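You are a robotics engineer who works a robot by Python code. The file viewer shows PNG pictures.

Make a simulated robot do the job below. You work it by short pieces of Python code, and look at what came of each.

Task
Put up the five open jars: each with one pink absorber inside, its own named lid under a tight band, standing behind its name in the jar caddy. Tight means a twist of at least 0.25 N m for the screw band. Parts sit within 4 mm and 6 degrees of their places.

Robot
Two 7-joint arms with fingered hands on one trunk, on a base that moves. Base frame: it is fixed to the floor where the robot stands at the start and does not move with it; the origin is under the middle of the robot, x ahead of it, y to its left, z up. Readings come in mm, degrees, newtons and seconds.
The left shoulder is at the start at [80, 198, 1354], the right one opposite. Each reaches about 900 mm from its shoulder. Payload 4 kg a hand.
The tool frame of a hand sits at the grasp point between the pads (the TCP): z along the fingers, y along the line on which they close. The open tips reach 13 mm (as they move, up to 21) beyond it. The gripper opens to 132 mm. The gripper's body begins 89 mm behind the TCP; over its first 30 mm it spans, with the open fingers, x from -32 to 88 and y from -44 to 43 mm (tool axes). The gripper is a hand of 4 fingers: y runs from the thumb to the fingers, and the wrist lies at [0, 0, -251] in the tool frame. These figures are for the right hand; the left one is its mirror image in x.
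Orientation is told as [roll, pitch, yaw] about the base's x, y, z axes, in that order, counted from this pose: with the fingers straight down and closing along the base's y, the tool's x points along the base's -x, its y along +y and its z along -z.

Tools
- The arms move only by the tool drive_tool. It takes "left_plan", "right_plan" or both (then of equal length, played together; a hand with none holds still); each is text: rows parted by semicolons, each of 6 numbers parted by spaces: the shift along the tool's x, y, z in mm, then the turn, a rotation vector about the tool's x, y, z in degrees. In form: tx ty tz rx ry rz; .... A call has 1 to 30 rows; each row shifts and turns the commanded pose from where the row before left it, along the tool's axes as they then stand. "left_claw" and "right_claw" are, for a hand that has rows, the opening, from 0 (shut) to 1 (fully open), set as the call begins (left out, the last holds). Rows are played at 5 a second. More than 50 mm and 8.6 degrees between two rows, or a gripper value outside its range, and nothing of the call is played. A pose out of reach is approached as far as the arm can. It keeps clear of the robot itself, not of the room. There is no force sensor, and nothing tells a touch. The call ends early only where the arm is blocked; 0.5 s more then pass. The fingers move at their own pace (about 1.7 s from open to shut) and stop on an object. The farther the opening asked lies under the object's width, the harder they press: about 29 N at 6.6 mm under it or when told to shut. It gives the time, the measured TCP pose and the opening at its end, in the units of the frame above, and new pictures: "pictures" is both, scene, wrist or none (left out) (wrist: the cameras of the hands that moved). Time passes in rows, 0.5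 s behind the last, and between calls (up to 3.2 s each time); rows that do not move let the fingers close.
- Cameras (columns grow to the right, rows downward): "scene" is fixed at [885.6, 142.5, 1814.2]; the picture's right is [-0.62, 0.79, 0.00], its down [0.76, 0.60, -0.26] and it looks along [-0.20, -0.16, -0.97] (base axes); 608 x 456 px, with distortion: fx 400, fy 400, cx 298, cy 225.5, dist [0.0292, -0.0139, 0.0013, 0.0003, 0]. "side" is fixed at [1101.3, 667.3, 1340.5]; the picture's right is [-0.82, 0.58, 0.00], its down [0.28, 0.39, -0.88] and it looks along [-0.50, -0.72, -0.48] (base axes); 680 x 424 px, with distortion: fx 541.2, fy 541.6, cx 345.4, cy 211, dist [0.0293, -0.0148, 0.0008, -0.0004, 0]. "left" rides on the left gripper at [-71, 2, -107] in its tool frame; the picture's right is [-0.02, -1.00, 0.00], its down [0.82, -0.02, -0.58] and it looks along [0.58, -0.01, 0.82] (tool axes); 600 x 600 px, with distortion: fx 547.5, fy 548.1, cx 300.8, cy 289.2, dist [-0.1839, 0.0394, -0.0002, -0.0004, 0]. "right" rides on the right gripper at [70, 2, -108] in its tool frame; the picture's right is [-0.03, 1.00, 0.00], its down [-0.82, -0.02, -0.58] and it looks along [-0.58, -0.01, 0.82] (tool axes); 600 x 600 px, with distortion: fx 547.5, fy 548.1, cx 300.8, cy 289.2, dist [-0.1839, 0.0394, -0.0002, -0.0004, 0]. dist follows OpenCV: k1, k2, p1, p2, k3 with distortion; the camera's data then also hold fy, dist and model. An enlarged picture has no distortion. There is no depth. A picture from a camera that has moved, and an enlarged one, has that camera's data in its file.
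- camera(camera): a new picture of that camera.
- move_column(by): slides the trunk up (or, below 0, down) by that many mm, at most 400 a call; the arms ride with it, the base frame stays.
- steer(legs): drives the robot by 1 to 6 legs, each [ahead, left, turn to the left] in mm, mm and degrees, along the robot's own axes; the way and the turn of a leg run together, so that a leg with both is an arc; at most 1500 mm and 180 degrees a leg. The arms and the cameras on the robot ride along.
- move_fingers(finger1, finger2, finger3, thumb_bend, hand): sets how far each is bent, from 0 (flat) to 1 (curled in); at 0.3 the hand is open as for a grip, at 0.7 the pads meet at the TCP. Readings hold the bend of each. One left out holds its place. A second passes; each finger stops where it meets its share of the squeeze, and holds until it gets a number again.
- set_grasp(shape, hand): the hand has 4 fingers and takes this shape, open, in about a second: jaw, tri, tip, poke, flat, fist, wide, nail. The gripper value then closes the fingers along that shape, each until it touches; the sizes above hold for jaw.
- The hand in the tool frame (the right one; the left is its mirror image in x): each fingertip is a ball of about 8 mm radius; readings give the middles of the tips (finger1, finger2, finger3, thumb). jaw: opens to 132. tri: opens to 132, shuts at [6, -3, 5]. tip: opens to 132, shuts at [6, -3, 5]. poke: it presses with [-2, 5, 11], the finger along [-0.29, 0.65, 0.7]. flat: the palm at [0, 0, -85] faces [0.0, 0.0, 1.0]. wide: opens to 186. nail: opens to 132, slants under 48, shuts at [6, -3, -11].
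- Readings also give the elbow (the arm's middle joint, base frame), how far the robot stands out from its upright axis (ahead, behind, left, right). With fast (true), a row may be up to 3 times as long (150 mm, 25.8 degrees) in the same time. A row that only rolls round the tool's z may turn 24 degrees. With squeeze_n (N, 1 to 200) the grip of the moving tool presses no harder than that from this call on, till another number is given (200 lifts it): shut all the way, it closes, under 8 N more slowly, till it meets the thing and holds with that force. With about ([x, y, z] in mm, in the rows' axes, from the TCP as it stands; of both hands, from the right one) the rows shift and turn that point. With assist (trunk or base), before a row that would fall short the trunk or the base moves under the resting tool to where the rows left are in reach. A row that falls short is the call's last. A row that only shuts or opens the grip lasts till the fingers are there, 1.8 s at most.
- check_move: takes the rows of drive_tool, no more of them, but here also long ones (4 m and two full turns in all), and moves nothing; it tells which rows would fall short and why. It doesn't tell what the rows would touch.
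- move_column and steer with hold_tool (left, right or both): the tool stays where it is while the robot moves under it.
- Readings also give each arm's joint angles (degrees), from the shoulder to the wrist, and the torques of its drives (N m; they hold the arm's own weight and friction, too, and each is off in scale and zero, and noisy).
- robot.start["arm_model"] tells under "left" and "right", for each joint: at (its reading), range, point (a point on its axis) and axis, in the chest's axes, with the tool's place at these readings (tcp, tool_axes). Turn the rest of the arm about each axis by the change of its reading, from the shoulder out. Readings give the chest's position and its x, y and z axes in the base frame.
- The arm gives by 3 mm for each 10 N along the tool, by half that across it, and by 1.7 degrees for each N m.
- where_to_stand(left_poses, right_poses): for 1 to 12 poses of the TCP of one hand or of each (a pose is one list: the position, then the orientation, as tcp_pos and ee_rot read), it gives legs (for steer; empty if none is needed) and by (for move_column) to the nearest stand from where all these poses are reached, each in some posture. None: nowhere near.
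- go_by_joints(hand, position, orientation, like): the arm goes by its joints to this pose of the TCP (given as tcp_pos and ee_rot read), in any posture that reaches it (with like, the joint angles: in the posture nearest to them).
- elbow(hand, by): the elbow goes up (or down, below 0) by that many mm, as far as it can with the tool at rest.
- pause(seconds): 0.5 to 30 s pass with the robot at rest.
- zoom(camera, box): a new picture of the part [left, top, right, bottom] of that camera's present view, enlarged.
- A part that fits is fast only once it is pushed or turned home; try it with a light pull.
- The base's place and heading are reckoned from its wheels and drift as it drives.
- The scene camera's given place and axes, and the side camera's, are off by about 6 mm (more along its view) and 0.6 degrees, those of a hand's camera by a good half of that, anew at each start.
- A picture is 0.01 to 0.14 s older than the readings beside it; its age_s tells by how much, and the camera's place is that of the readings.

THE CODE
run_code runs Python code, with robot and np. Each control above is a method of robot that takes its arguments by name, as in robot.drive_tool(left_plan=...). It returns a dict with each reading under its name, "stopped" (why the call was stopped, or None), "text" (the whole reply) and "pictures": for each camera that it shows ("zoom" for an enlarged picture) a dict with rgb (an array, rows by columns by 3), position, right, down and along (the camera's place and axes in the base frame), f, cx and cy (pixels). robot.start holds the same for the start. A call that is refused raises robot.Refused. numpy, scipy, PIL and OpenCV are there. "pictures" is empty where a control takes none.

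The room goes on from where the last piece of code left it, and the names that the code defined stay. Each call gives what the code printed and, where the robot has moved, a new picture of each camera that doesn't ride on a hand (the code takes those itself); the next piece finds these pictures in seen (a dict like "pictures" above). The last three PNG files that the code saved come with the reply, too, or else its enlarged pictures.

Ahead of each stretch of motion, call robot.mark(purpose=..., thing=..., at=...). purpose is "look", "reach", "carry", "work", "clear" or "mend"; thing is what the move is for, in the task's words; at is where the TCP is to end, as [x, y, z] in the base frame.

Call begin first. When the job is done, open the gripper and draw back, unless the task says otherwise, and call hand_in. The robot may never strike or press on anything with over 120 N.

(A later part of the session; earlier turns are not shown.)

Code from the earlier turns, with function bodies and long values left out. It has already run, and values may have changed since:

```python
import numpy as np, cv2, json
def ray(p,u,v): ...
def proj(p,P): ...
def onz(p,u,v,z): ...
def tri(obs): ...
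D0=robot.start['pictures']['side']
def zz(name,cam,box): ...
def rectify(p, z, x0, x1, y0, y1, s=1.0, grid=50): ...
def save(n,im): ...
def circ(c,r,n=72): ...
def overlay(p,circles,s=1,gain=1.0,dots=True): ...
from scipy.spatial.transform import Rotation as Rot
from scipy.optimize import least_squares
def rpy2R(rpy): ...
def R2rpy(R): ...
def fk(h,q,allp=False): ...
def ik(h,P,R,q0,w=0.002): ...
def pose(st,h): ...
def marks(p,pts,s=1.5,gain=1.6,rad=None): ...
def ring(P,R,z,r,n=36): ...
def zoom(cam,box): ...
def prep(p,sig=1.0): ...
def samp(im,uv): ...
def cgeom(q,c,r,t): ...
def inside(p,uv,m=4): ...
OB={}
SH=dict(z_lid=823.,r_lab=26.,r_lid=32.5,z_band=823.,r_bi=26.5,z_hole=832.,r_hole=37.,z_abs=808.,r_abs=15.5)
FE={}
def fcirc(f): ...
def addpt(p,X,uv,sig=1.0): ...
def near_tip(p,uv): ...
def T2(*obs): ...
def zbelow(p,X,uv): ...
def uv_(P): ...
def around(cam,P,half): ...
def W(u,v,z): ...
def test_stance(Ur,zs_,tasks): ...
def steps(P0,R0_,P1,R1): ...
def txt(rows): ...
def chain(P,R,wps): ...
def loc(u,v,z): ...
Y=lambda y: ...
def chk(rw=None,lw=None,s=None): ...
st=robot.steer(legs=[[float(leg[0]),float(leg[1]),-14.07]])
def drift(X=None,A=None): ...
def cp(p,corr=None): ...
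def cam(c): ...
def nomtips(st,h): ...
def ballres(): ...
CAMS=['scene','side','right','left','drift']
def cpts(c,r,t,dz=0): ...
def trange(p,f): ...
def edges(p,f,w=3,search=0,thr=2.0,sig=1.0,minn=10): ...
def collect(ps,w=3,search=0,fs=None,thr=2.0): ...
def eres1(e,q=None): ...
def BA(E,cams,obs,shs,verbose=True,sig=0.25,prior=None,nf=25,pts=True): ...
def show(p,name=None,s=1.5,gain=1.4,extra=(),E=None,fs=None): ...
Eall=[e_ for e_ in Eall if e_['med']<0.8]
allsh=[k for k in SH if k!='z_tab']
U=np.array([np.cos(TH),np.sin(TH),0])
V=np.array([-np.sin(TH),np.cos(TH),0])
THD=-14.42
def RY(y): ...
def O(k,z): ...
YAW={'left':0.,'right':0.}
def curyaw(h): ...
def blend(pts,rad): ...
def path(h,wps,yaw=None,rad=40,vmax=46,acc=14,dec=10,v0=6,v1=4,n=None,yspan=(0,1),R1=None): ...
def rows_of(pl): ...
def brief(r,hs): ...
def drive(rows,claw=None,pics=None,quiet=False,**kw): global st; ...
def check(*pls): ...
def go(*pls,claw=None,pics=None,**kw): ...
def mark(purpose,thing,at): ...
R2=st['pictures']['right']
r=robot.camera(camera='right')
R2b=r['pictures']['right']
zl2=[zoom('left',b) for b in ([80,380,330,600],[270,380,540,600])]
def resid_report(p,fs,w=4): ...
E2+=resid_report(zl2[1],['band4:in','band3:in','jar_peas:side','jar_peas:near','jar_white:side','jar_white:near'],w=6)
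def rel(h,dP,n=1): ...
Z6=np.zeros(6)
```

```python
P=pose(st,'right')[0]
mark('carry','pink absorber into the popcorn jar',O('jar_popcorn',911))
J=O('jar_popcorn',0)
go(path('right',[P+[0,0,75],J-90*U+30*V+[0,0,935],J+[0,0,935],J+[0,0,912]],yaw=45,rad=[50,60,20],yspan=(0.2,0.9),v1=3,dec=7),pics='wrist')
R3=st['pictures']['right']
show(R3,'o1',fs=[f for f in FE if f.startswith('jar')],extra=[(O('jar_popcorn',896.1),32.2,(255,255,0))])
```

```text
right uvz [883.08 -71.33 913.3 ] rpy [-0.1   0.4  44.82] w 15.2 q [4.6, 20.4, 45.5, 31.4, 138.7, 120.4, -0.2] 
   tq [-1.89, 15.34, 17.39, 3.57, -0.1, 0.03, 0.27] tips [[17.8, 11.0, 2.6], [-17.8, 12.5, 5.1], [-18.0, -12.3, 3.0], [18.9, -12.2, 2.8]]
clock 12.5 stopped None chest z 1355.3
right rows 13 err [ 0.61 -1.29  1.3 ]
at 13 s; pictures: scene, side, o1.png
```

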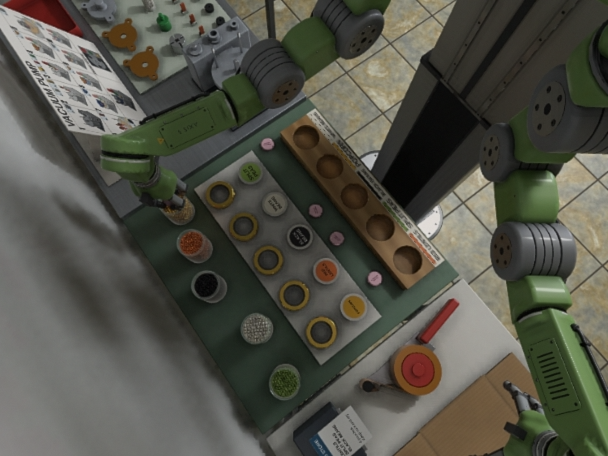

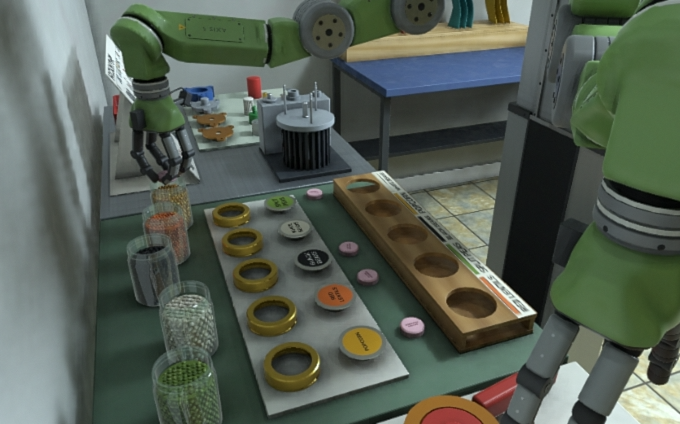

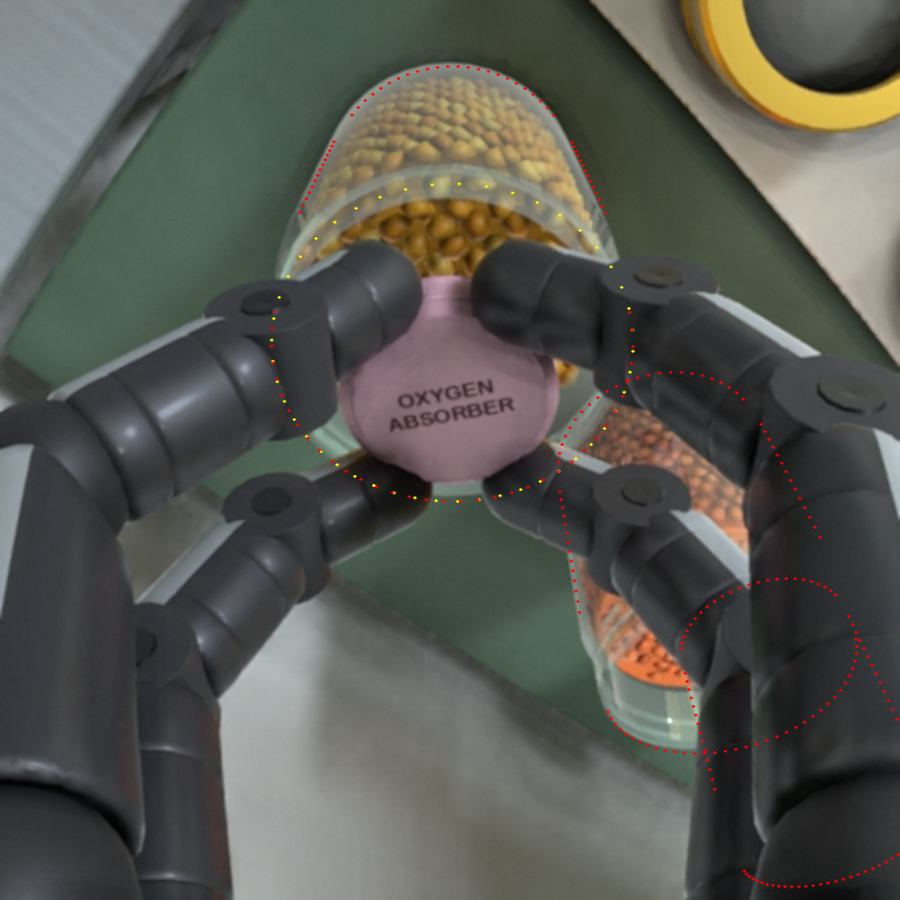

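```python
E3=resid_report(R3,['jar_popcorn:side','jar_popcorn:near'],w=5)
mark('carry','pink absorber into the popcorn jar',O('jar_popcorn',909.5))
drive({'right':rel('right',[-0.3,0.8,-3.3])},quiet=True)
mark('clear','pink absorber',O('jar_popcorn',909.5))
drive({'right':[Z6]*2},claw={'right':27},pics='wrist')
show(st['pictures']['right'],'o1',fs=[],extra=[(O('jar_popcorn',896.1),32.2,(255,255,0))])
```

```text
jar_popcorn:side 28 mean -0.34 med|r| 0.92
jar_popcorn:near 24 mean -0.94 med|r| 1.01
right uvz [881.17 -71.1  909.3 ] rpy [-0.1   0.3  44.72] w 26.3 q [4.5, 20.3, 45.1, 31.7, 139.0, 119.7, 0.3] 
   tq [-1.03, 15.21, 16.83, 3.03, -0.14, 0.2, 0.18] tips [[17.3, 21.1, 3.8], [-18.0, 19.8, 5.3], [-18.7, -21.1, 5.3], [17.8, -19.9, 5.8]]
clock 14.7 stopped None chest z 1355.3
at 15 s; pictures: scene, side, o1.png
```

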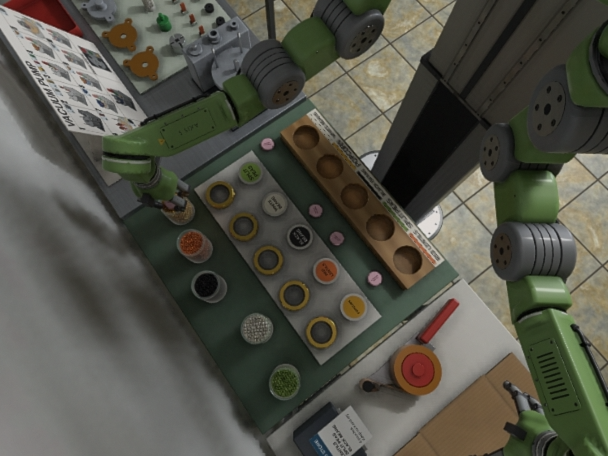

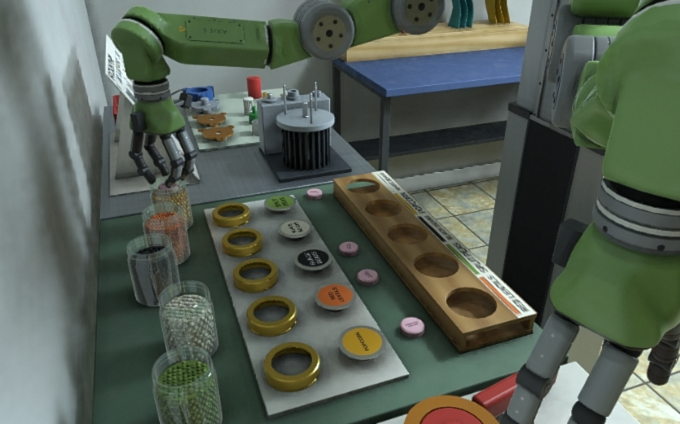

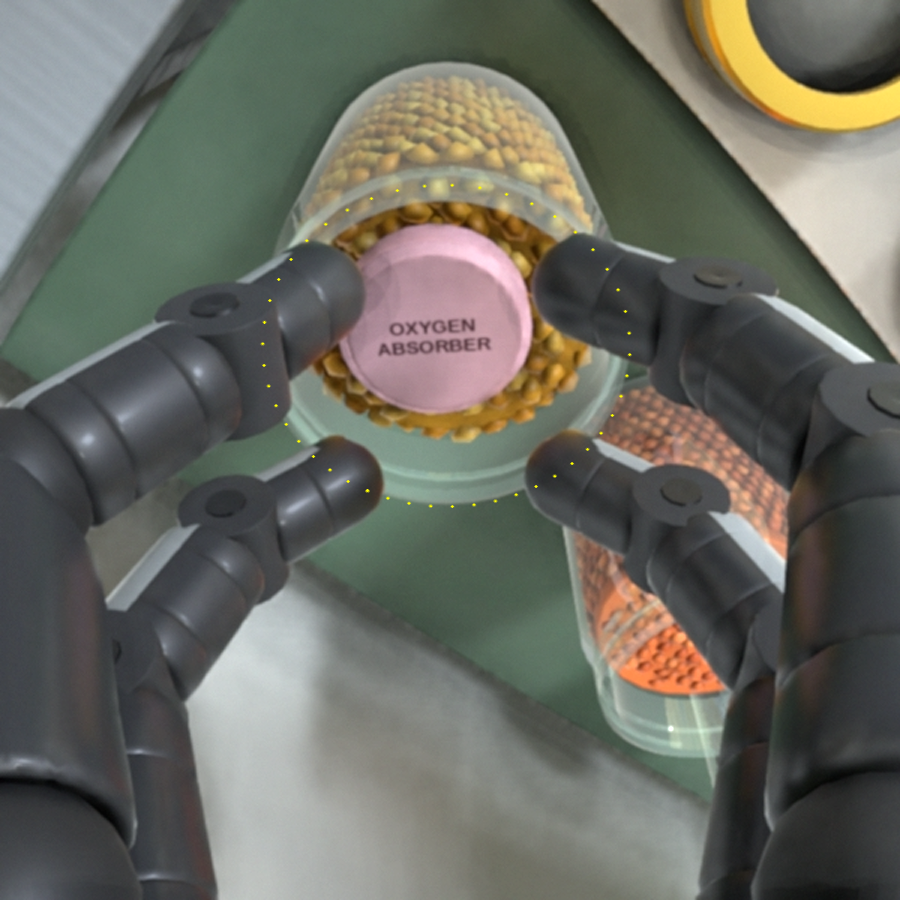

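```python
R3b=st['pictures']['right']
E3+=resid_report(R3b,['jar_popcorn:side','jar_popcorn:near','jar_lentil:far'],w=5)
GONE={'abs1'}
P=pose(st,'right')[0]; Ld=O('lid_popcorn',0)
mark('reach','POPCORN lid',O('lid_popcorn',833))
go(path('right',[P+[0,0,30],P-100*U+80*V+[0,0,32],Ld-30*V+[0,0,915],Ld+[0,0,872]],yaw=100,rad=[25,80,50],v0=10,v1=5),pics='wrist')
R4=st['pictures']['right']
E4=resid_report(R4,['lid_popcorn:lab','lid_popcorn:far','lid_popcorn:near','lid_lentil:lab','band4:in','abs4:far'],w=5)
show(R4,'o1',fs=['lid_popcorn:lab','lid_popcorn:far','lid_popcorn:near','lid_lentil:lab','band4:in','abs4:far'],E=E4)
```

```text
jar_popcorn:side 28 mean -0.34 med|r| 0.25
jar_popcorn:near 24 mean -0.85 med|r| 0.90
jar_lentil:far 21 mean 0.25 med|r| 0.27
right uvz [673.97 395.39 871.8 ] rpy [ 0.   -0.2  99.92] w 27.2 q [-52.2, 21.9, 37.3, 33.3, 143.2, 112.7, 5.7] 
   tq [-0.65, 15.24, 17.73, 3.68, -0.04, 0.1, 0.27] tips [[18.3, 22.3, 5.1], [-18.4, 20.9, 5.4], [-18.1, -21.9, 5.2], [17.5, -20.7, 4.6]]
clock 18.5 stopped None chest z 1357.4
right rows 16 err [-0.12  1.67 -0.2 ]
lid_popcorn:lab 52 mean 0.09 med|r| 0.38
lid_popcorn:far 26 mean 0.09 med|r| 0.34
lid_popcorn:near 24 mean -0.05 med|r| 0.31
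abs4:far 17 mean 0.16 med|r| 0.16
at 18 s; pictures: scene, side, o1.png
```

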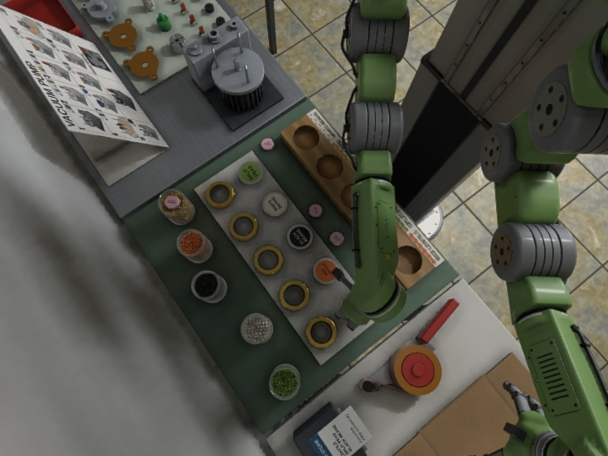

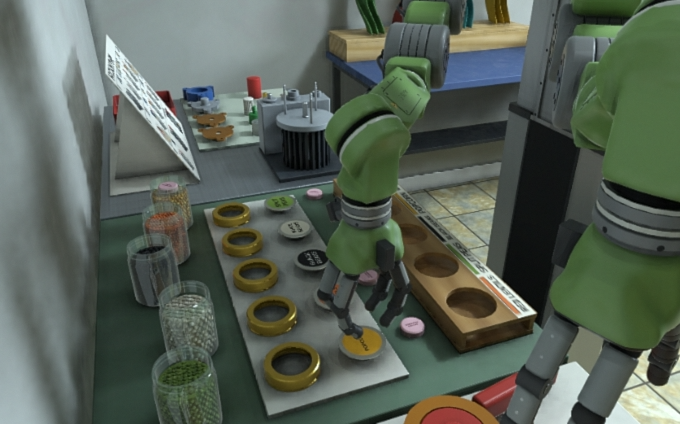

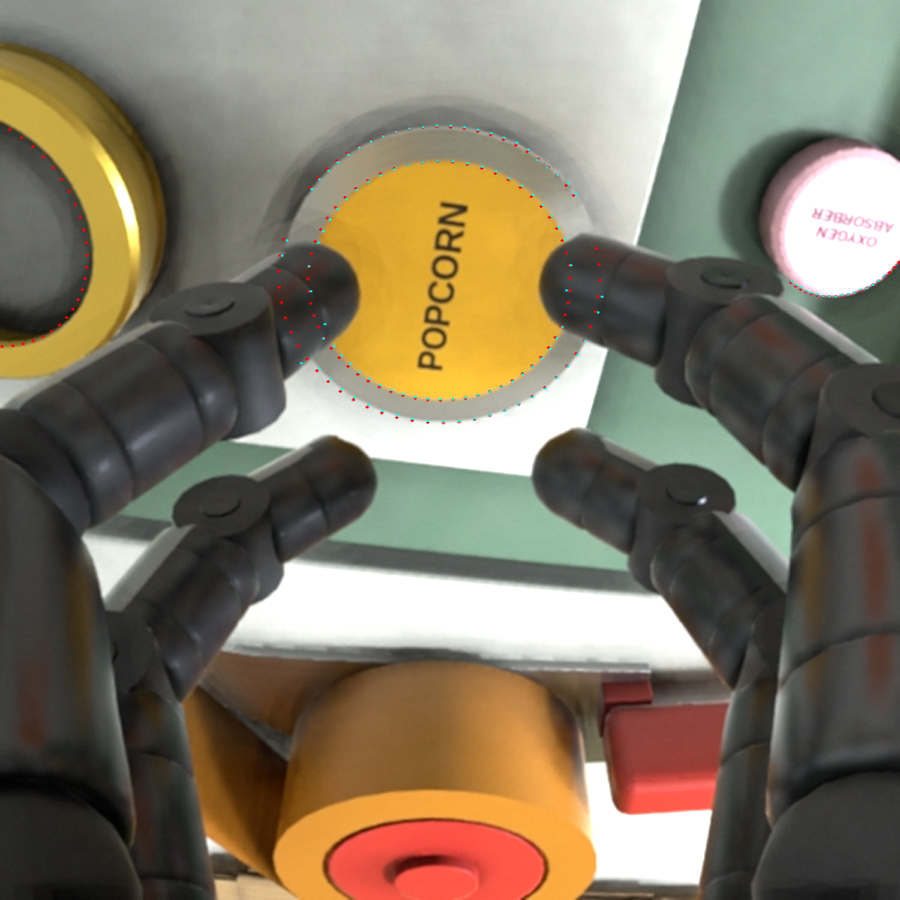

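```python
Enew=[e_ for e_ in E2+E3+E4]
for e_ in Enew: e_['w']=0.7
Eall=[e_ for e_ in Eall if e_['med']<0.45]+Enew
BA(Eall,CAMS,list(OB),allsh,prior=ballres,sig=0.3,nf=8)
for k in OB: print(k,OB[k],end='; ')
print()
CMD={h:pose(st,h) for h in('left','right')}
def cur(h): return CMD[h]
def curyaw(h):
    y=R2rpy(CMD[h][1])[2]-THD
    return y+360*np.round((YAW[h]-y)/360)
import inspect
def path(h,wps,yaw=None,rad=40,vmax=46,acc=14,dec=10,v0=6,v1=4,n=None,yspan=(0,1)):
    P0,R0_=CMD[h]; y0=curyaw(h); yaw=y0 if yaw is None else yaw
    C=blend([P0]+list(wps),rad); s=np.r_[0,np.cumsum(np.linalg.norm(np.diff(C,axis=0),axis=1))]; L=s[-1]
    g=np.linspace(0,L,400); v=np.minimum(np.minimum(np.sqrt(v0**2+2*acc*g),np.sqrt(v1**2+2*dec*(L-g))),vmax)
    tt=np.r_[0,np.cumsum(np.diff(g)/(0.5*(v[1:]+v[:-1])))]
    N=max(int(np.ceil(tt[-1])),1,int(np.ceil(abs(yaw-y0)/7.6/(yspan[1]-yspan[0]))),n or 0)
    f=np.arange(1,N+1)/N; sN=np.interp(f*tt[-1],tt,g)
    PP=np.stack([np.interp(sN,s,C[:,i]) for i in range(3)],1)
    fy=np.clip((f-yspan[0])/(yspan[1]-yspan[0]),0,1); fy=0.85*fy+0.15*(3*fy**2-2*fy**3)
    tilt=Rot.from_matrix(RY(y0).T@R0_).as_rotvec()
    out=[(PP[i],RY(y0+(yaw-y0)*fy[i])@Rot.from_rotvec(tilt*max(0,1-2*f[i])).as_matrix()) for i in range(N)]
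    return dict(h=h,wps=out,yaw=yaw)
def rows_of(pl): return chain(*CMD[pl['h']],pl['wps'])
def rel(h,dP,n=1): return [np.r_[CMD[h][1].T@np.array(dP,float)/n,0,0,0]]*n
def drive(rows,claw=None,pics=None,quiet=False,gain=0.4,**kw):
    global st
    n=max(len(r) for r in rows.values())
    rows={h:list(r)+[np.zeros(6)]*(n-len(r)) for h,r in rows.items()}
    for i in range(0,n,30):
        a_=dict(kw)
        for h,r in rows.items():
            a_[h+'_plan']=txt(r[i:i+30])
            if claw and h in claw and i==0: a_[h+'_claw']=float(claw[h])/132
        if pics and i+30>=n: a_['pictures']=pics
        st=robot.drive_tool(**a_)
        for c,p in st['pictures'].items(): p['cam']=c
        if st['stopped']:
            print('STOPPED',st['stopped']); print(st['text'])
            for h in rows: CMD[h]=pose(st,h)
            return st
    for h,r in rows.items():
        P,R=CMD[h]
        for x in r:
            x=np.round(x,3); P=P+R@x[:3]; R=R@Rot.from_rotvec(np.radians(x[3:])).as_matrix()
        Pm,Rm=pose(st,h); dr=Rot.from_matrix(R.T@Rm).as_rotvec()
        if not quiet: print(h,'meas-cmd',Pm-P,np.degrees(R@dr))
        CMD[h]=(P+gain*(Pm-P),R@Rot.from_rotvec(gain*dr).as_matrix())
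    if not quiet: brief(st,rows)
    return st
mark('reach','POPCORN lid',O('lid_popcorn',SH['z_lid']+3.4))
go(path('right',[O('lid_popcorn',850),O('lid_popcorn',SH['z_lid']+3.4)],yaw=100,rad=5,vmax=10,acc=3,dec=3,v0=3,v1=2),claw={'right':72},pics='wrist')
show(st['pictures']['right'],'o1',fs=['lid_popcorn:lab','lid_popcorn:far','lid_popcorn:near'])
```

```text
scene [ 1.06  0.88 -9.8   0.    0.07 -0.57] sd [1.27 1.3  0.62 0.07 0.07 0.04]
side [ 1.7  -0.7   3.91  0.11  0.07  0.  ] sd [0.77 0.74 0.57 0.04 0.04 0.04]
right [ 0.89 -0.57 -2.77  0.21 -0.13  0.25] sd [0.24 0.32 0.33 0.04 0.03 0.03]
left [ 0.83  6.08  4.06 -0.28  0.18  0.29] sd [0.34 0.38 0.37 0.05 0.05 0.04]
drift [-1.47 -2.89  0.17 -0.04  0.02 -0.07] sd [0.49 0.44 0.22 0.03 0.03 0.03]
obj sd [0.26 0.27]
{'z_lid': 827.78, 'r_lab': 26.76, 'r_lid': 32.81, 'z_band': 827.07, 'r_bi': 26.63, 'z_hole': 838.2, 'r_hole': 36.63, 'z_abs': 811.0, 'r_abs': 17.72, 'z_jar': 895.98, 'r_jar': 32.27, 'r_body': 35.03, 'r_ball': 8.48, 'z_abst': 811.08, 'z_absb': 802.7, 'r_band': 36.23, 'z_bando': 826.2, 'z_bandb': 808.62, 'r_bandb': 36.55, 'z_lidb': 825.6, 'z_jarb': 804.03, 'r_jarb': 34.62} sd [ 0.36  0.03  0.04  0.37  0.03  0.37  0.04 33.33  0.06  0.4   0.1   0.04  0.23  0.37  0.38  0.08  0.38  0.39  0.09  0.38  0.42  0.09]
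med res 0.122 bad 16 355
lid_peas [ 641.83 -211.69]; lid_white [ 669.27 -105.51]; lid_black [696.72   0.72]; lid_lentil [724.17 107.02]; lid_popcorn [751.62 213.31]; band0 [ 738.44 -236.52]; band1 [ 765.92 -130.35]; band2 [793.39 -24.18]; band3 [820.86  82.06]; band4 [848.36 188.34]; hole0 [ 472.31 -157.44]; hole1 [498.39 -55.99]; hole2 [524.63  45.26]; hole3 [550.77 146.9 ]; hole4 [576.96 248.21]; abs0 [ 544.36 -236.82]; abs1 [588.31 -76.67]; abs2 [611.86 -13.89]; abs3 [636.97  76.33]; abs4 [659.81 213.69]; jar_popcorn [ 836.58 -288.5 ]; jar_lentil [ 882.5  -183.85]; jar_black [934.64 -88.78]; jar_white [937.29  64.65]; jar_peas [985.82 188.36]; 
right meas-cmd [-0.02 -1.21 -0.38] [-0.3   0.02  0.22]
right uvz [675.1  392.59 830.8 ] rpy [  0.     0.3  100.22] w 71.2 q [-52.2, 25.4, 29.4, 31.6, 147.0, 104.5, 9.4] 
   tq [-1.46, 15.85, 16.97, 3.34, -0.12, 0.17, 0.23] tips [[18.0, 43.6, 5.5], [-18.5, 42.0, 5.3], [-18.2, -43.2, 4.6], [17.0, -43.9, 5.2]]
clock 20.1 stopped None chest z 1357.4
right rows 6 err [-0.02 -1.21 -0.38]
at 20 s; pictures: scene, side, o1.png
```

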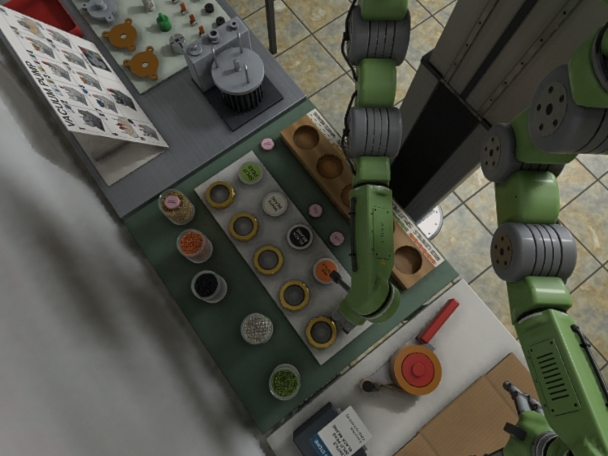

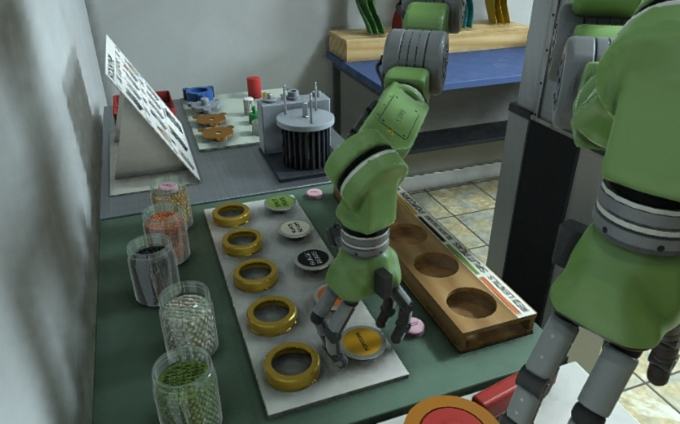

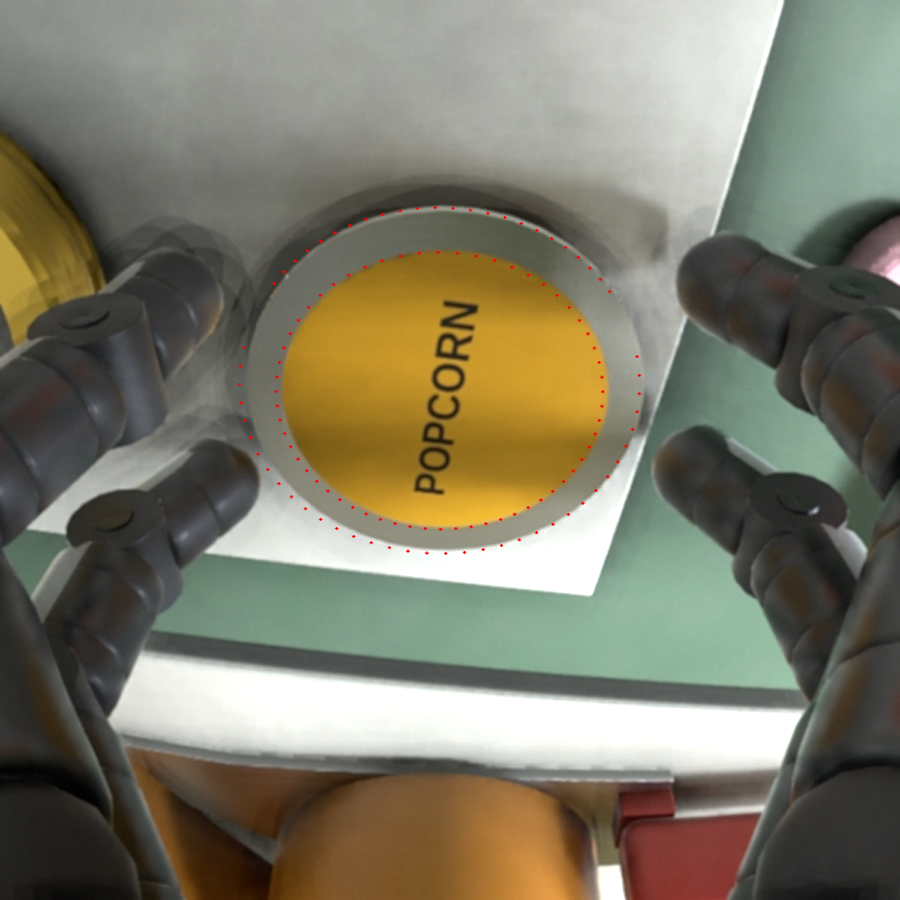

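```python
def fit_held(p,P,R,c0,circs,w=(10,5,3),tilt=True,verbose=True):
    # circs: list of (radius, dz along object's up axis, mode) ; returns centre and normal in base frame
    q=cp(p); im=prep(p); x=np.r_[c0,0,0]
    def pts(x,r,dz,t):
        Rt=Rot.from_rotvec([x[3],x[4],0]).as_matrix()
        return x[:3]+np.stack([r*np.cos(t),r*np.sin(t),np.full(len(t),dz)],1)@Rt.T
    for ww in w:
        M=[]
        for r,dz,mode in circs:
            d=q['position']-x[:3]; az=np.arctan2(d[1],d[0]); a=np.arccos(min(1,r/np.hypot(d[0],d[1])))
            t={'all':np.linspace(0,2*np.pi,90,endpoint=False),'far':az+np.linspace(a+.15,2*np.pi-a-.15,50),'near':az+np.linspace(-a+.15,a-.15,30),'nearhalf':az+np.linspace(-1.5,1.5,45)}[mode]
            uv=proj(q,pts(x,r,dz,t)); tg=proj(q,pts(x,r,dz,t+.01))-uv; n=np.stack([tg[:,1],-tg[:,0]],1); n/=np.linalg.norm(n,axis=1)[:,None]
            s=np.arange(-ww,ww+.01,.25); Pp=uv[:,None]+n[:,None]*s[None,:,None]
            g=np.linalg.norm(samp(im,Pp+n[:,None]*.7)-samp(im,Pp-n[:,None]*.7),axis=-1)/1.4; i=g.argmax(1)
            ok=(i>0)&(i<len(s)-1)&(g.max(1)>1.5)&inside(p,uv)
            M.append((r,dz,t[ok],Pp[np.arange(len(t)),i][ok],n[ok]))
        def f(y): return np.concatenate([((proj(q,pts(y,r,dz,t))-uv)*n).sum(1) for r,dz,t,uv,n in M]+[y[3:]*(10 if tilt else 3000)])
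        s_=least_squares(f,x,loss='cauchy',f_scale=max(0.5,ww/6)); x=s_.x
    nrm=Rot.from_rotvec([x[3],x[4],0]).apply([0,0,1])
    ct=R.T@(x[:3]-P); nt=R.T@nrm
    if verbose: print('held: centre in tool',ct,'tilt in tool (deg)',np.degrees(nt[:2]),'world',x[:3],'world tilt',np.degrees(nrm[:2]),'med px',round(float(np.median(np.abs(s_.fun))),2),'n',len(s_.fun))
    im2=np.clip(cv2.resize(p['rgb'],None,fx=1.5,fy=1.5)*1.4,0,255).astype(np.uint8)
    for r,dz,t,uv,n in M:
        for u,v in (proj(q,pts(x,r,dz,t))+.5)*1.5-.5: cv2.circle(im2,(int(u*16),int(v*16)),16,(255,0,0),-1,cv2.LINE_AA,4)
    return ct,nt,x[:3],im2
LIDC=lambda: [(SH['r_lab'],0,'all'),(SH['r_lid'],0,'far')]
drive({'right':[Z6]*2},claw={'right':0},pics='wrist',squeeze_n=8)
ct,nt,cw,im=fit_held(st['pictures']['right'],*pose(st,'right'),O('lid_popcorn',SH['z_lid']),LIDC()); save('o1',im)
```

```text
right meas-cmd [-0.01 -0.72 -0.13] [-0.18  0.01  0.13]
right uvz [675.1  392.59 830.9 ] rpy [  0.     0.3  100.22] w 50.9 q [-52.2, 25.4, 29.5, 31.7, 147.0, 104.5, 9.4] 
   tq [-1.43, 15.82, 16.74, 3.3, -0.09, 0.15, 0.23] tips [[17.8, 31.7, 5.2], [-18.2, 34.3, 4.3], [-18.1, -34.2, 5.5], [18.7, -32.3, 4.3]]
clock 21.7 stopped None chest z 1357.4
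held: centre in tool [-1.03  2.25  3.25] tilt in tool (deg) [-0.03 -0.06] world [749.43 213.28 827.64] world tilt [0.08 0.32] med px 0.23 n 136
at 22 s; pictures: scene, side, o1.png
```

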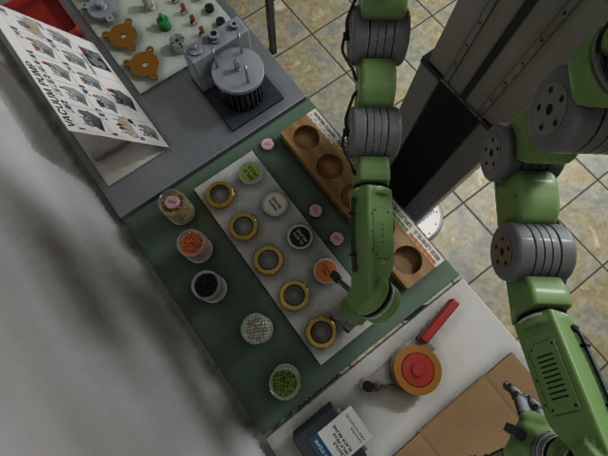

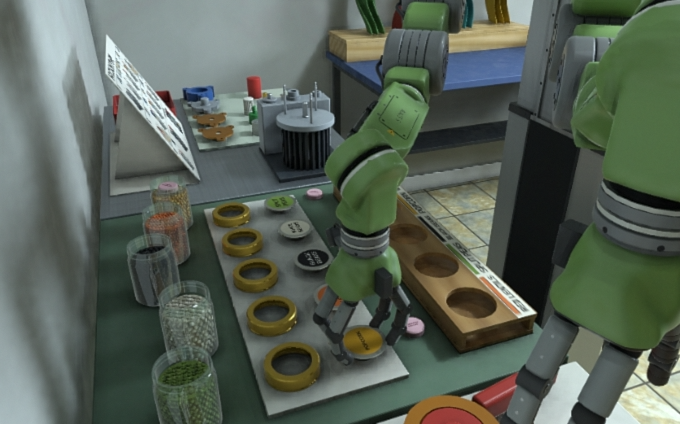

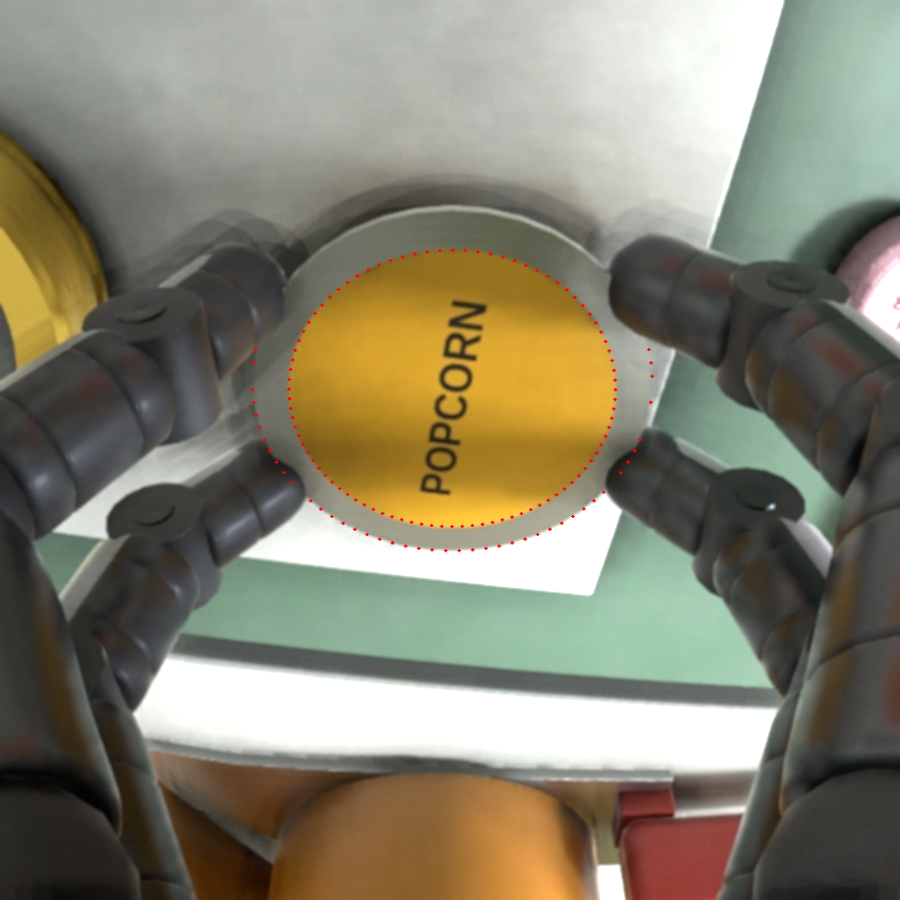

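```python
p=st['pictures']['right']; P,R=pose(st,'right')
print(R.T@(p['position']-P), R.T@p['right'], R.T@p['down'], R.T@p['along'])
q=cp(p); print(R.T@(q['position']-P), R.T@q['right'], R.T@q['along'])
T=[P+R@np.array(t) for t in st['right_fingertips']]
save('o1',marks(q,T,rad=8.4,gain=2))
print(proj(q,T)*1.5, proj(q,[P+R@np.array([0,0,3.25])])*1.5, proj(q,[cw])*1.5)
print(st['right_tcp_pos'],st['right_ee_rot'])
```

```text
[  70.2     3.41 -107.63] [-0.02  1.    0.  ] [-0.82 -0.02 -0.58] [-0.58 -0.01  0.82]
[  72.24    4.35 -109.56] [-0.03  1.   -0.  ] [-0.58 -0.02  0.82]
[[638.81 289.16]
 [634.51 476.5 ]
 [252.72 480.81]
 [224.36 298.18]] [[437.62 397.95]] [[451.59 402.9 ]]
[751.6, 212.1, 830.9] [0.0, 0.3, 85.8]
at 22 s; pictures: o1.png
```

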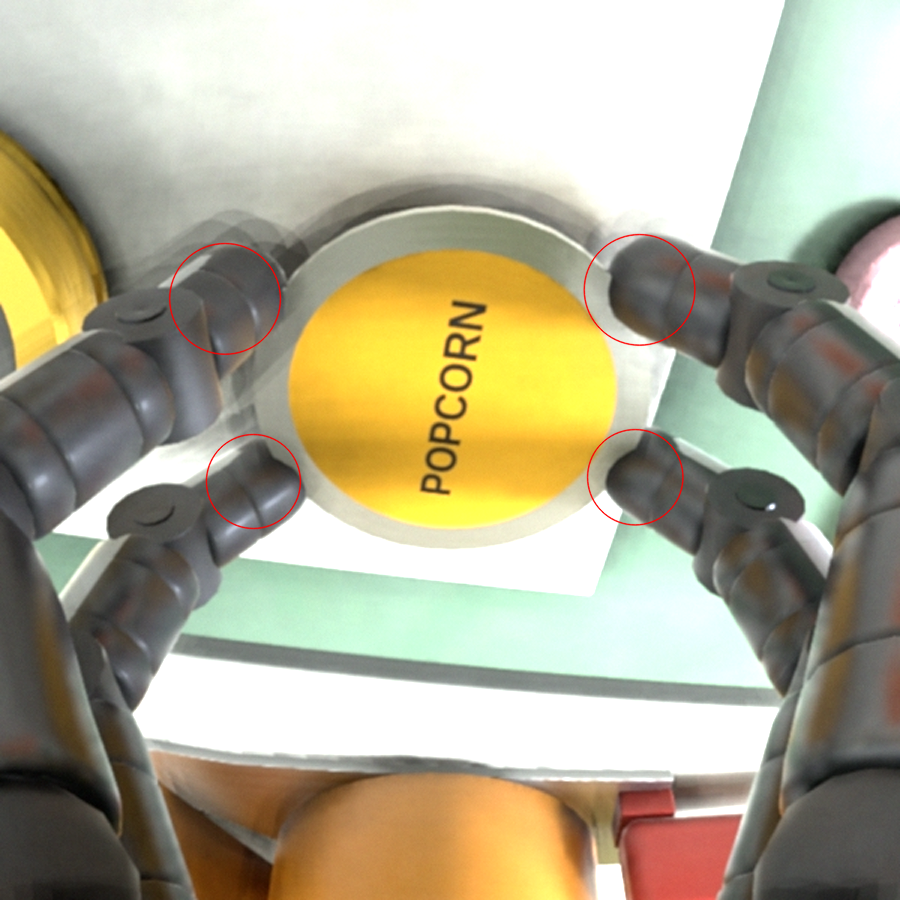

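```python
HIST=[]
def camtool(h):
    p=st['pictures'][h]; P,R=pose(st,h); v=R.T@(p['position']-P); HIST.append((h,v)); return v
def fit_free(p,k,fs,w=(6,3),verbose=True):
    # xy of a standing object from this one picture
    keep=OB[k].copy()
    for ww in w:
        E_=collect([p],w=ww,fs=fs,thr=1.2); BA(E_,[],[k],[],verbose=False,sig=0.4)
    new=OB[k].copy(); OB[k]=keep
    if verbose: print(k,'seen at',new,'shift',new-keep,[(e_['f'],len(e_['t']),round(float(e_['med']),2)) for e_ in E_])
    return new,E_
GONE.add('lid_popcorn')
P=CMD['right'][0]; J=O('jar_popcorn',0)
mark('carry','POPCORN lid onto the popcorn jar',O('jar_popcorn',901.5))
go(path('right',[P+[0,0,85],J-110*U+70*V+[0,0,945],J+[0,0,945],J+[0,0,922]],yaw=160,rad=[60,80,20],yspan=(0.15,0.95),v0=4,acc=9,v1=3,dec=7,vmax=42),pics='wrist')
p=st['pictures']['right']; P,R=pose(st,'right'); print(camtool('right'))
ct,nt,cw,im=fit_held(p,P,R,P+R@np.array([-1,1,3]),LIDC())
jxy,Ej=fit_free(p,'jar_popcorn',['jar_popcorn:side','jar_popcorn:near'])
print('lid - jar',cw[:2]-jxy,'height of lid top',cw[2])
save('o1',im); show(p,'o2',fs=['jar_popcorn:side','jar_popcorn:near'],E=Ej,extra=[(O('jar_popcorn',896),32.2,(255,255,0))])
```

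```text
right meas-cmd [ 0.53  1.1  -0.92] [-0.08 -0.31  0.12]
right uvz [882.3  -69.88 921.1 ] rpy [ -0.1    0.3  160.12] w 50.6 q [4.7, 18.8, 55.2, 20.6, 141.7, 115.6, -113.1] 
   tq [-1.17, 15.3, 18.4, 3.52, -0.01, 0.01, 0.19] tips [[17.8, 31.7, 5.2], [-18.2, 34.3, 4.3], [-18.1, -34.2, 5.5], [19.6, -32.1, 5.4]]
clock 26.2 stopped None chest z 1356.9
right rows 20 err [ 0.52  1.1  -0.9 ]
[  70.05    2.65 -109.04]
held: centre in tool [-1.27  1.33  1.89] tilt in tool (deg) [ 0.29 -0.09] world [ 835.31 -287.78  919.2 ] world tilt [-0.01 -0.  ] med px 0.2 n 139
jar_popcorn seen at [ 836.66 -289.06] shift [ 0.08 -0.55] [('jar_popcorn:side', 28, 0.1), ('jar_popcorn:near', 24, 0.12)]
lid - jar [-1.35  1.27] height of lid top 919.2024435499744
at 26 s; pictures: scene, side, o1.png, o2.png
```

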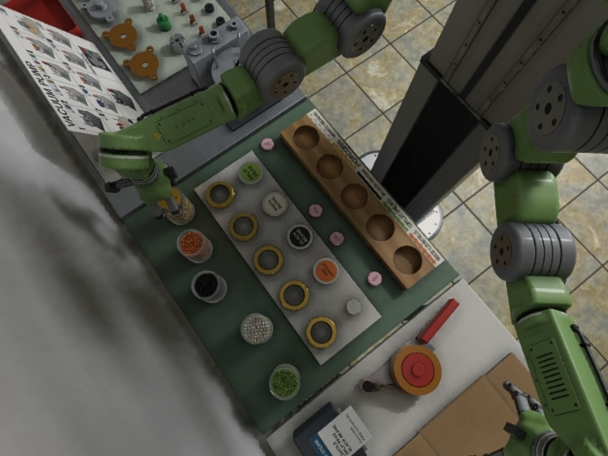

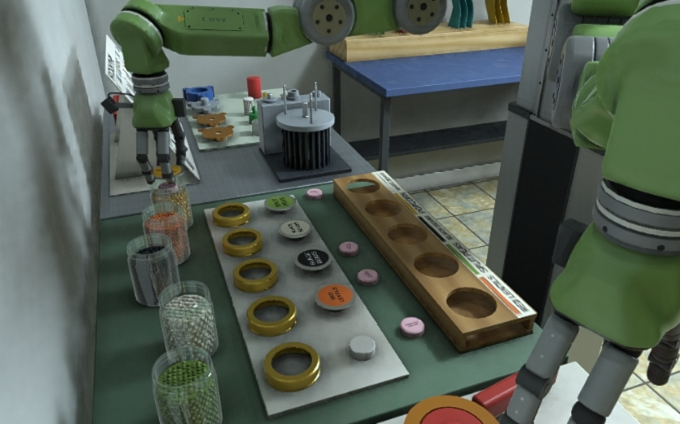

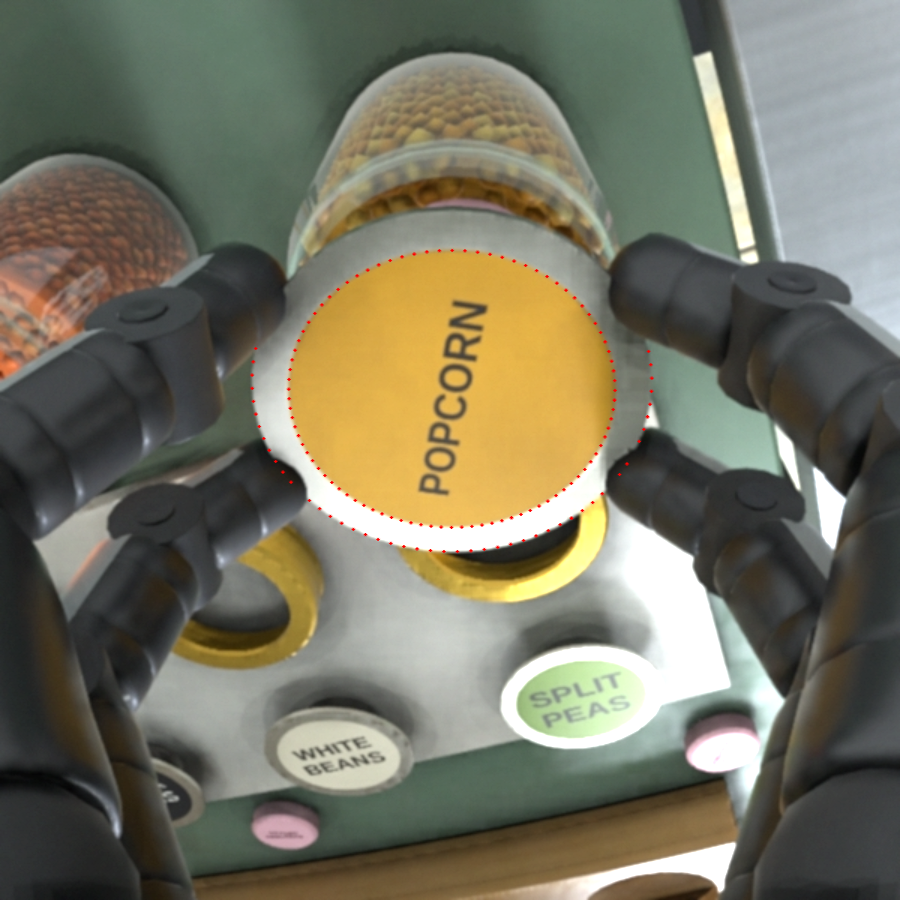

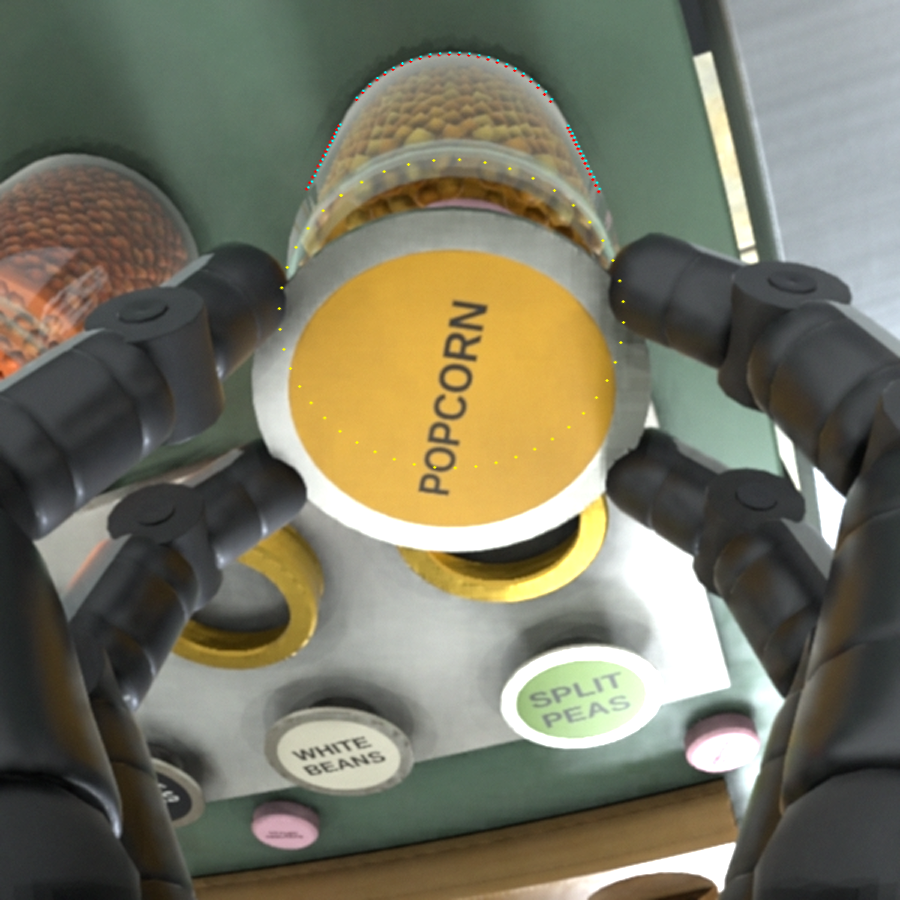

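```python
u,v=proj(cp(D0),O('jar_popcorn',900))[0]; save('o2',np.clip(zoom('side',[u-35,v-30,u+35,v+30])['rgb']*1.5,0,255).astype(np.uint8))
def descend(h,dxy,dz,steps=(0.4,0.3,0.17,0.09,0.04)):
    R=CMD[h][1]; rows=[]
    for i,s in enumerate(steps):
        f=(0.7,0.3,0,0,0,0,0,0,0,0)[i]; rows.append(np.r_[R.T@np.array([dxy[0]*f,dxy[1]*f,dz*s]),0,0,0])
    return rows
drive({'right':descend('right',(1.05,-0.95),-21.0)},pics='wrist')
p=st['pictures']['right']; P,R=pose(st,'right'); print(camtool('right'))
ct,nt,cw,im=fit_held(p,P,R,P+R@ct,LIDC())
jxy,Ej=fit_free(p,'jar_popcorn',['jar_popcorn:side','jar_popcorn:near'])
print('lid - jar',cw[:2]-jxy,'height of lid top',cw[2])
save('o1',im); save('o3',np.clip(zoom('side',[u-35,v-30,u+35,v+30])['rgb']*1.5,0,255).astype(np.uint8))
```

```text
right meas-cmd [-0.03 -0.99 -0.05] [-0.11 -0.27  0.07]
right uvz [883.62 -72.23 900.6 ] rpy [ -0.1    0.4  160.12] w 50.3 q [4.8, 19.7, 51.3, 21.2, 143.5, 112.0, -111.2] 
   tq [-1.86, 15.12, 16.79, 2.97, 0.04, 0.18, 0.16] tips [[17.8, 31.7, 5.2], [-18.2, 34.3, 4.3], [-18.1, -34.2, 5.5], [19.6, -32.1, 5.4]]
clock 27.7 stopped None chest z 1357.0
[  70.17    1.85 -107.92]
held: centre in tool [-1.17  0.66  2.73] tilt in tool (deg) [ 0.37 -0.07] world [ 836.48 -289.89  897.86] world tilt [-0.04 -0.01] med px 0.02 n 138
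jar_popcorn seen at [ 837.06 -290.52] shift [ 0.48 -2.01] [('jar_popcorn:side', 28, 0.18), ('jar_popcorn:near', 24, 0.13)]
lid - jar [-0.58  0.63] height of lid top 897.8644766556478
at 28 s; pictures: scene, side, o2.png, o1.png, o3.png
```

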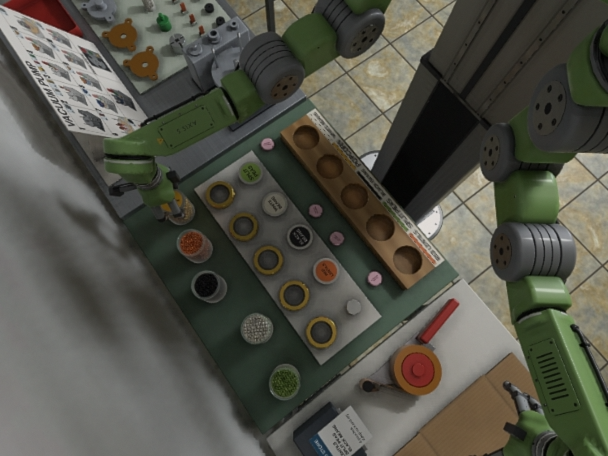

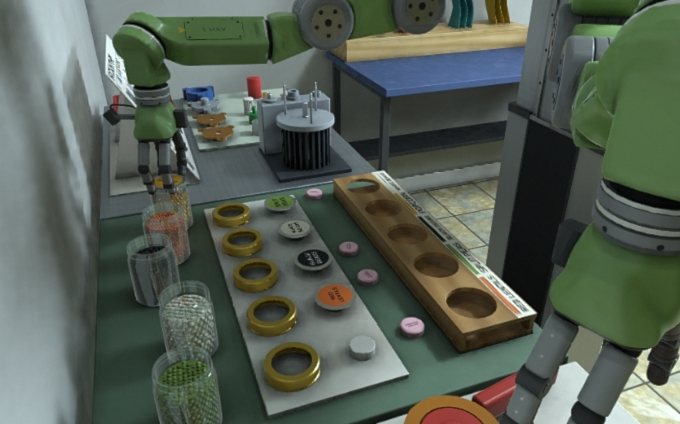

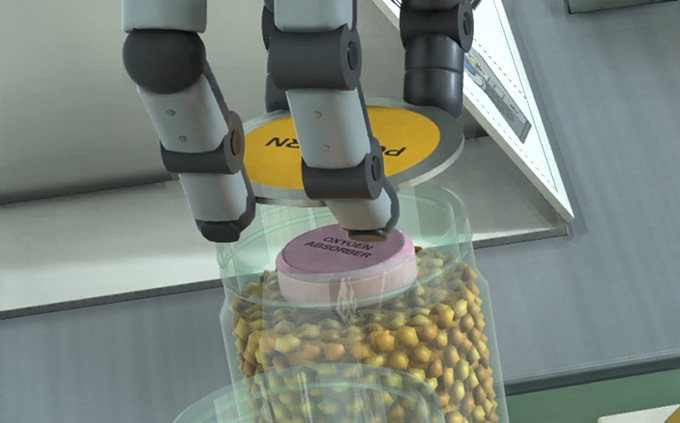

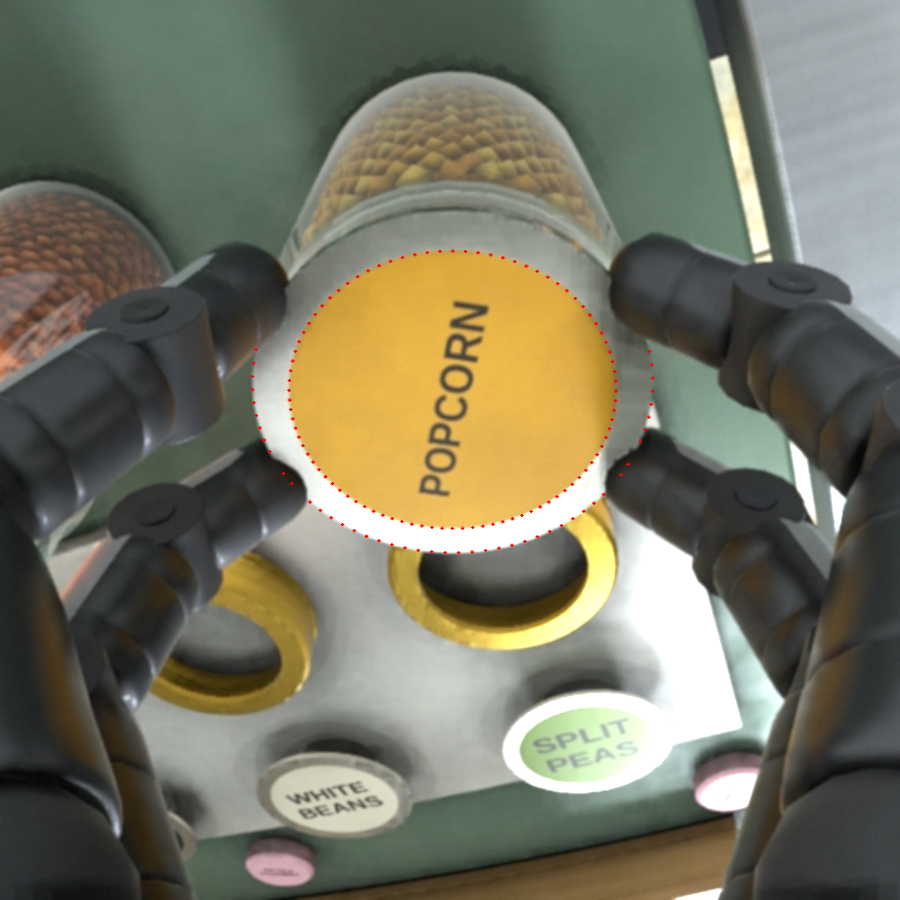

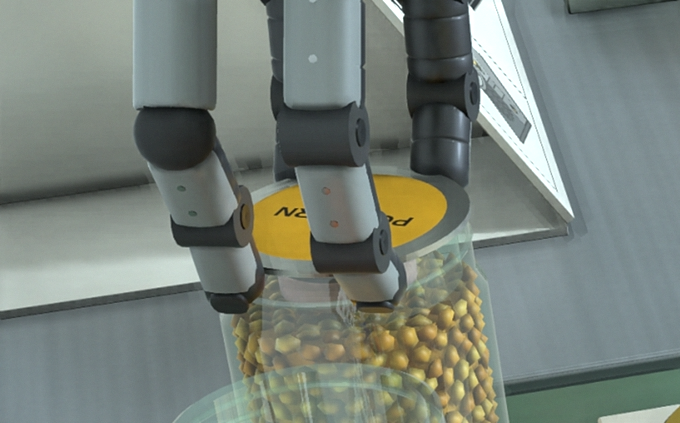

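```python
mark('clear','POPCORN lid',O('jar_popcorn',900))
drive({'right':[Z6]*2},claw={'right':68},pics='wrist',quiet=True)
p=st['pictures']['right']; P,R=pose(st,'right'); camtool('right')
ct,nt,cw,im=fit_held(p,P,R,P+R@ct,LIDC())
jxy,Ej=fit_free(p,'jar_popcorn',['jar_popcorn:side','jar_popcorn:near'])
print('lid - jar',cw[:2]-jxy,'height of lid top',cw[2]); save('o1',im)
assert np.linalg.norm(cw[:2]-jxy)<2.5 and np.abs(nt[:2]).max()<0.04
P=CMD['right'][0]; B=O('band0',0)
mark('reach','screw band',O('band0',824))
go(path('right',[P+[0,0,36],B+[0,0,936],B+[0,0,862]],yaw=185,rad=[18,50],v0=5,acc=10,v1=4,yspan=(0.25,1)),claw={'right':80},pics='wrist')
p=st['pictures']['right']; camtool('right')
bxy,Eb=fit_free(p,'band0',['band0:in','band0:near','band0:far'])
show(p,'o2',fs=['band0:in','band0:near','band0:far'],E=Eb)
u,v=proj(cp(D0),O('jar_popcorn',900))[0]; save('o3',np.clip(zoom('side',[u-35,v-30,u+35,v+30])['rgb']*1.5,0,255).astype(np.uint8))
```

```text
held: centre in tool [-1.4  -0.21  2.56] tilt in tool (deg) [ 0.31 -0.08] world [ 836.58 -289.55  897.83] world tilt [-0.01 -0.02] med px 0.03 n 141
jar_popcorn seen at [ 837.02 -290.56] shift [ 0.44 -2.06] [('jar_popcorn:side', 28, 0.19), ('jar_popcorn:near', 24, 0.14)]
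lid - jar [-0.44  1.02] height of lid top 897.8297600858042
right meas-cmd [-1.64 -0.88  1.4 ] [ 0.31  0.05 -0.18]
right uvz [772.71 -46.44 863.4 ] rpy [ -0.3   -0.1  184.82] w 78.7 q [2.5, -15.4, 74.0, 33.7, 143.3, 112.9, -134.1] 
   tq [-1.31, 9.77, 17.43, 3.26, 0.03, 0.13, 0.19] tips [[18.3, 47.0, 4.3], [-18.3, 47.5, 5.2], [-17.3, -47.7, 4.9], [18.1, -47.7, 5.4]]
clock 31.2 stopped None chest z 1356.3
right rows 9 err [-1.64 -0.88  1.4 ]
band0 seen at [ 739.09 -238.2 ] shift [ 0.65 -1.68] [('band0:in', 45, 0.1), ('band0:near', 17, 0.21), ('band0:far', 33, 0.35)]
at 31 s; pictures: scene, side, o1.png, o2.png, o3.png
```

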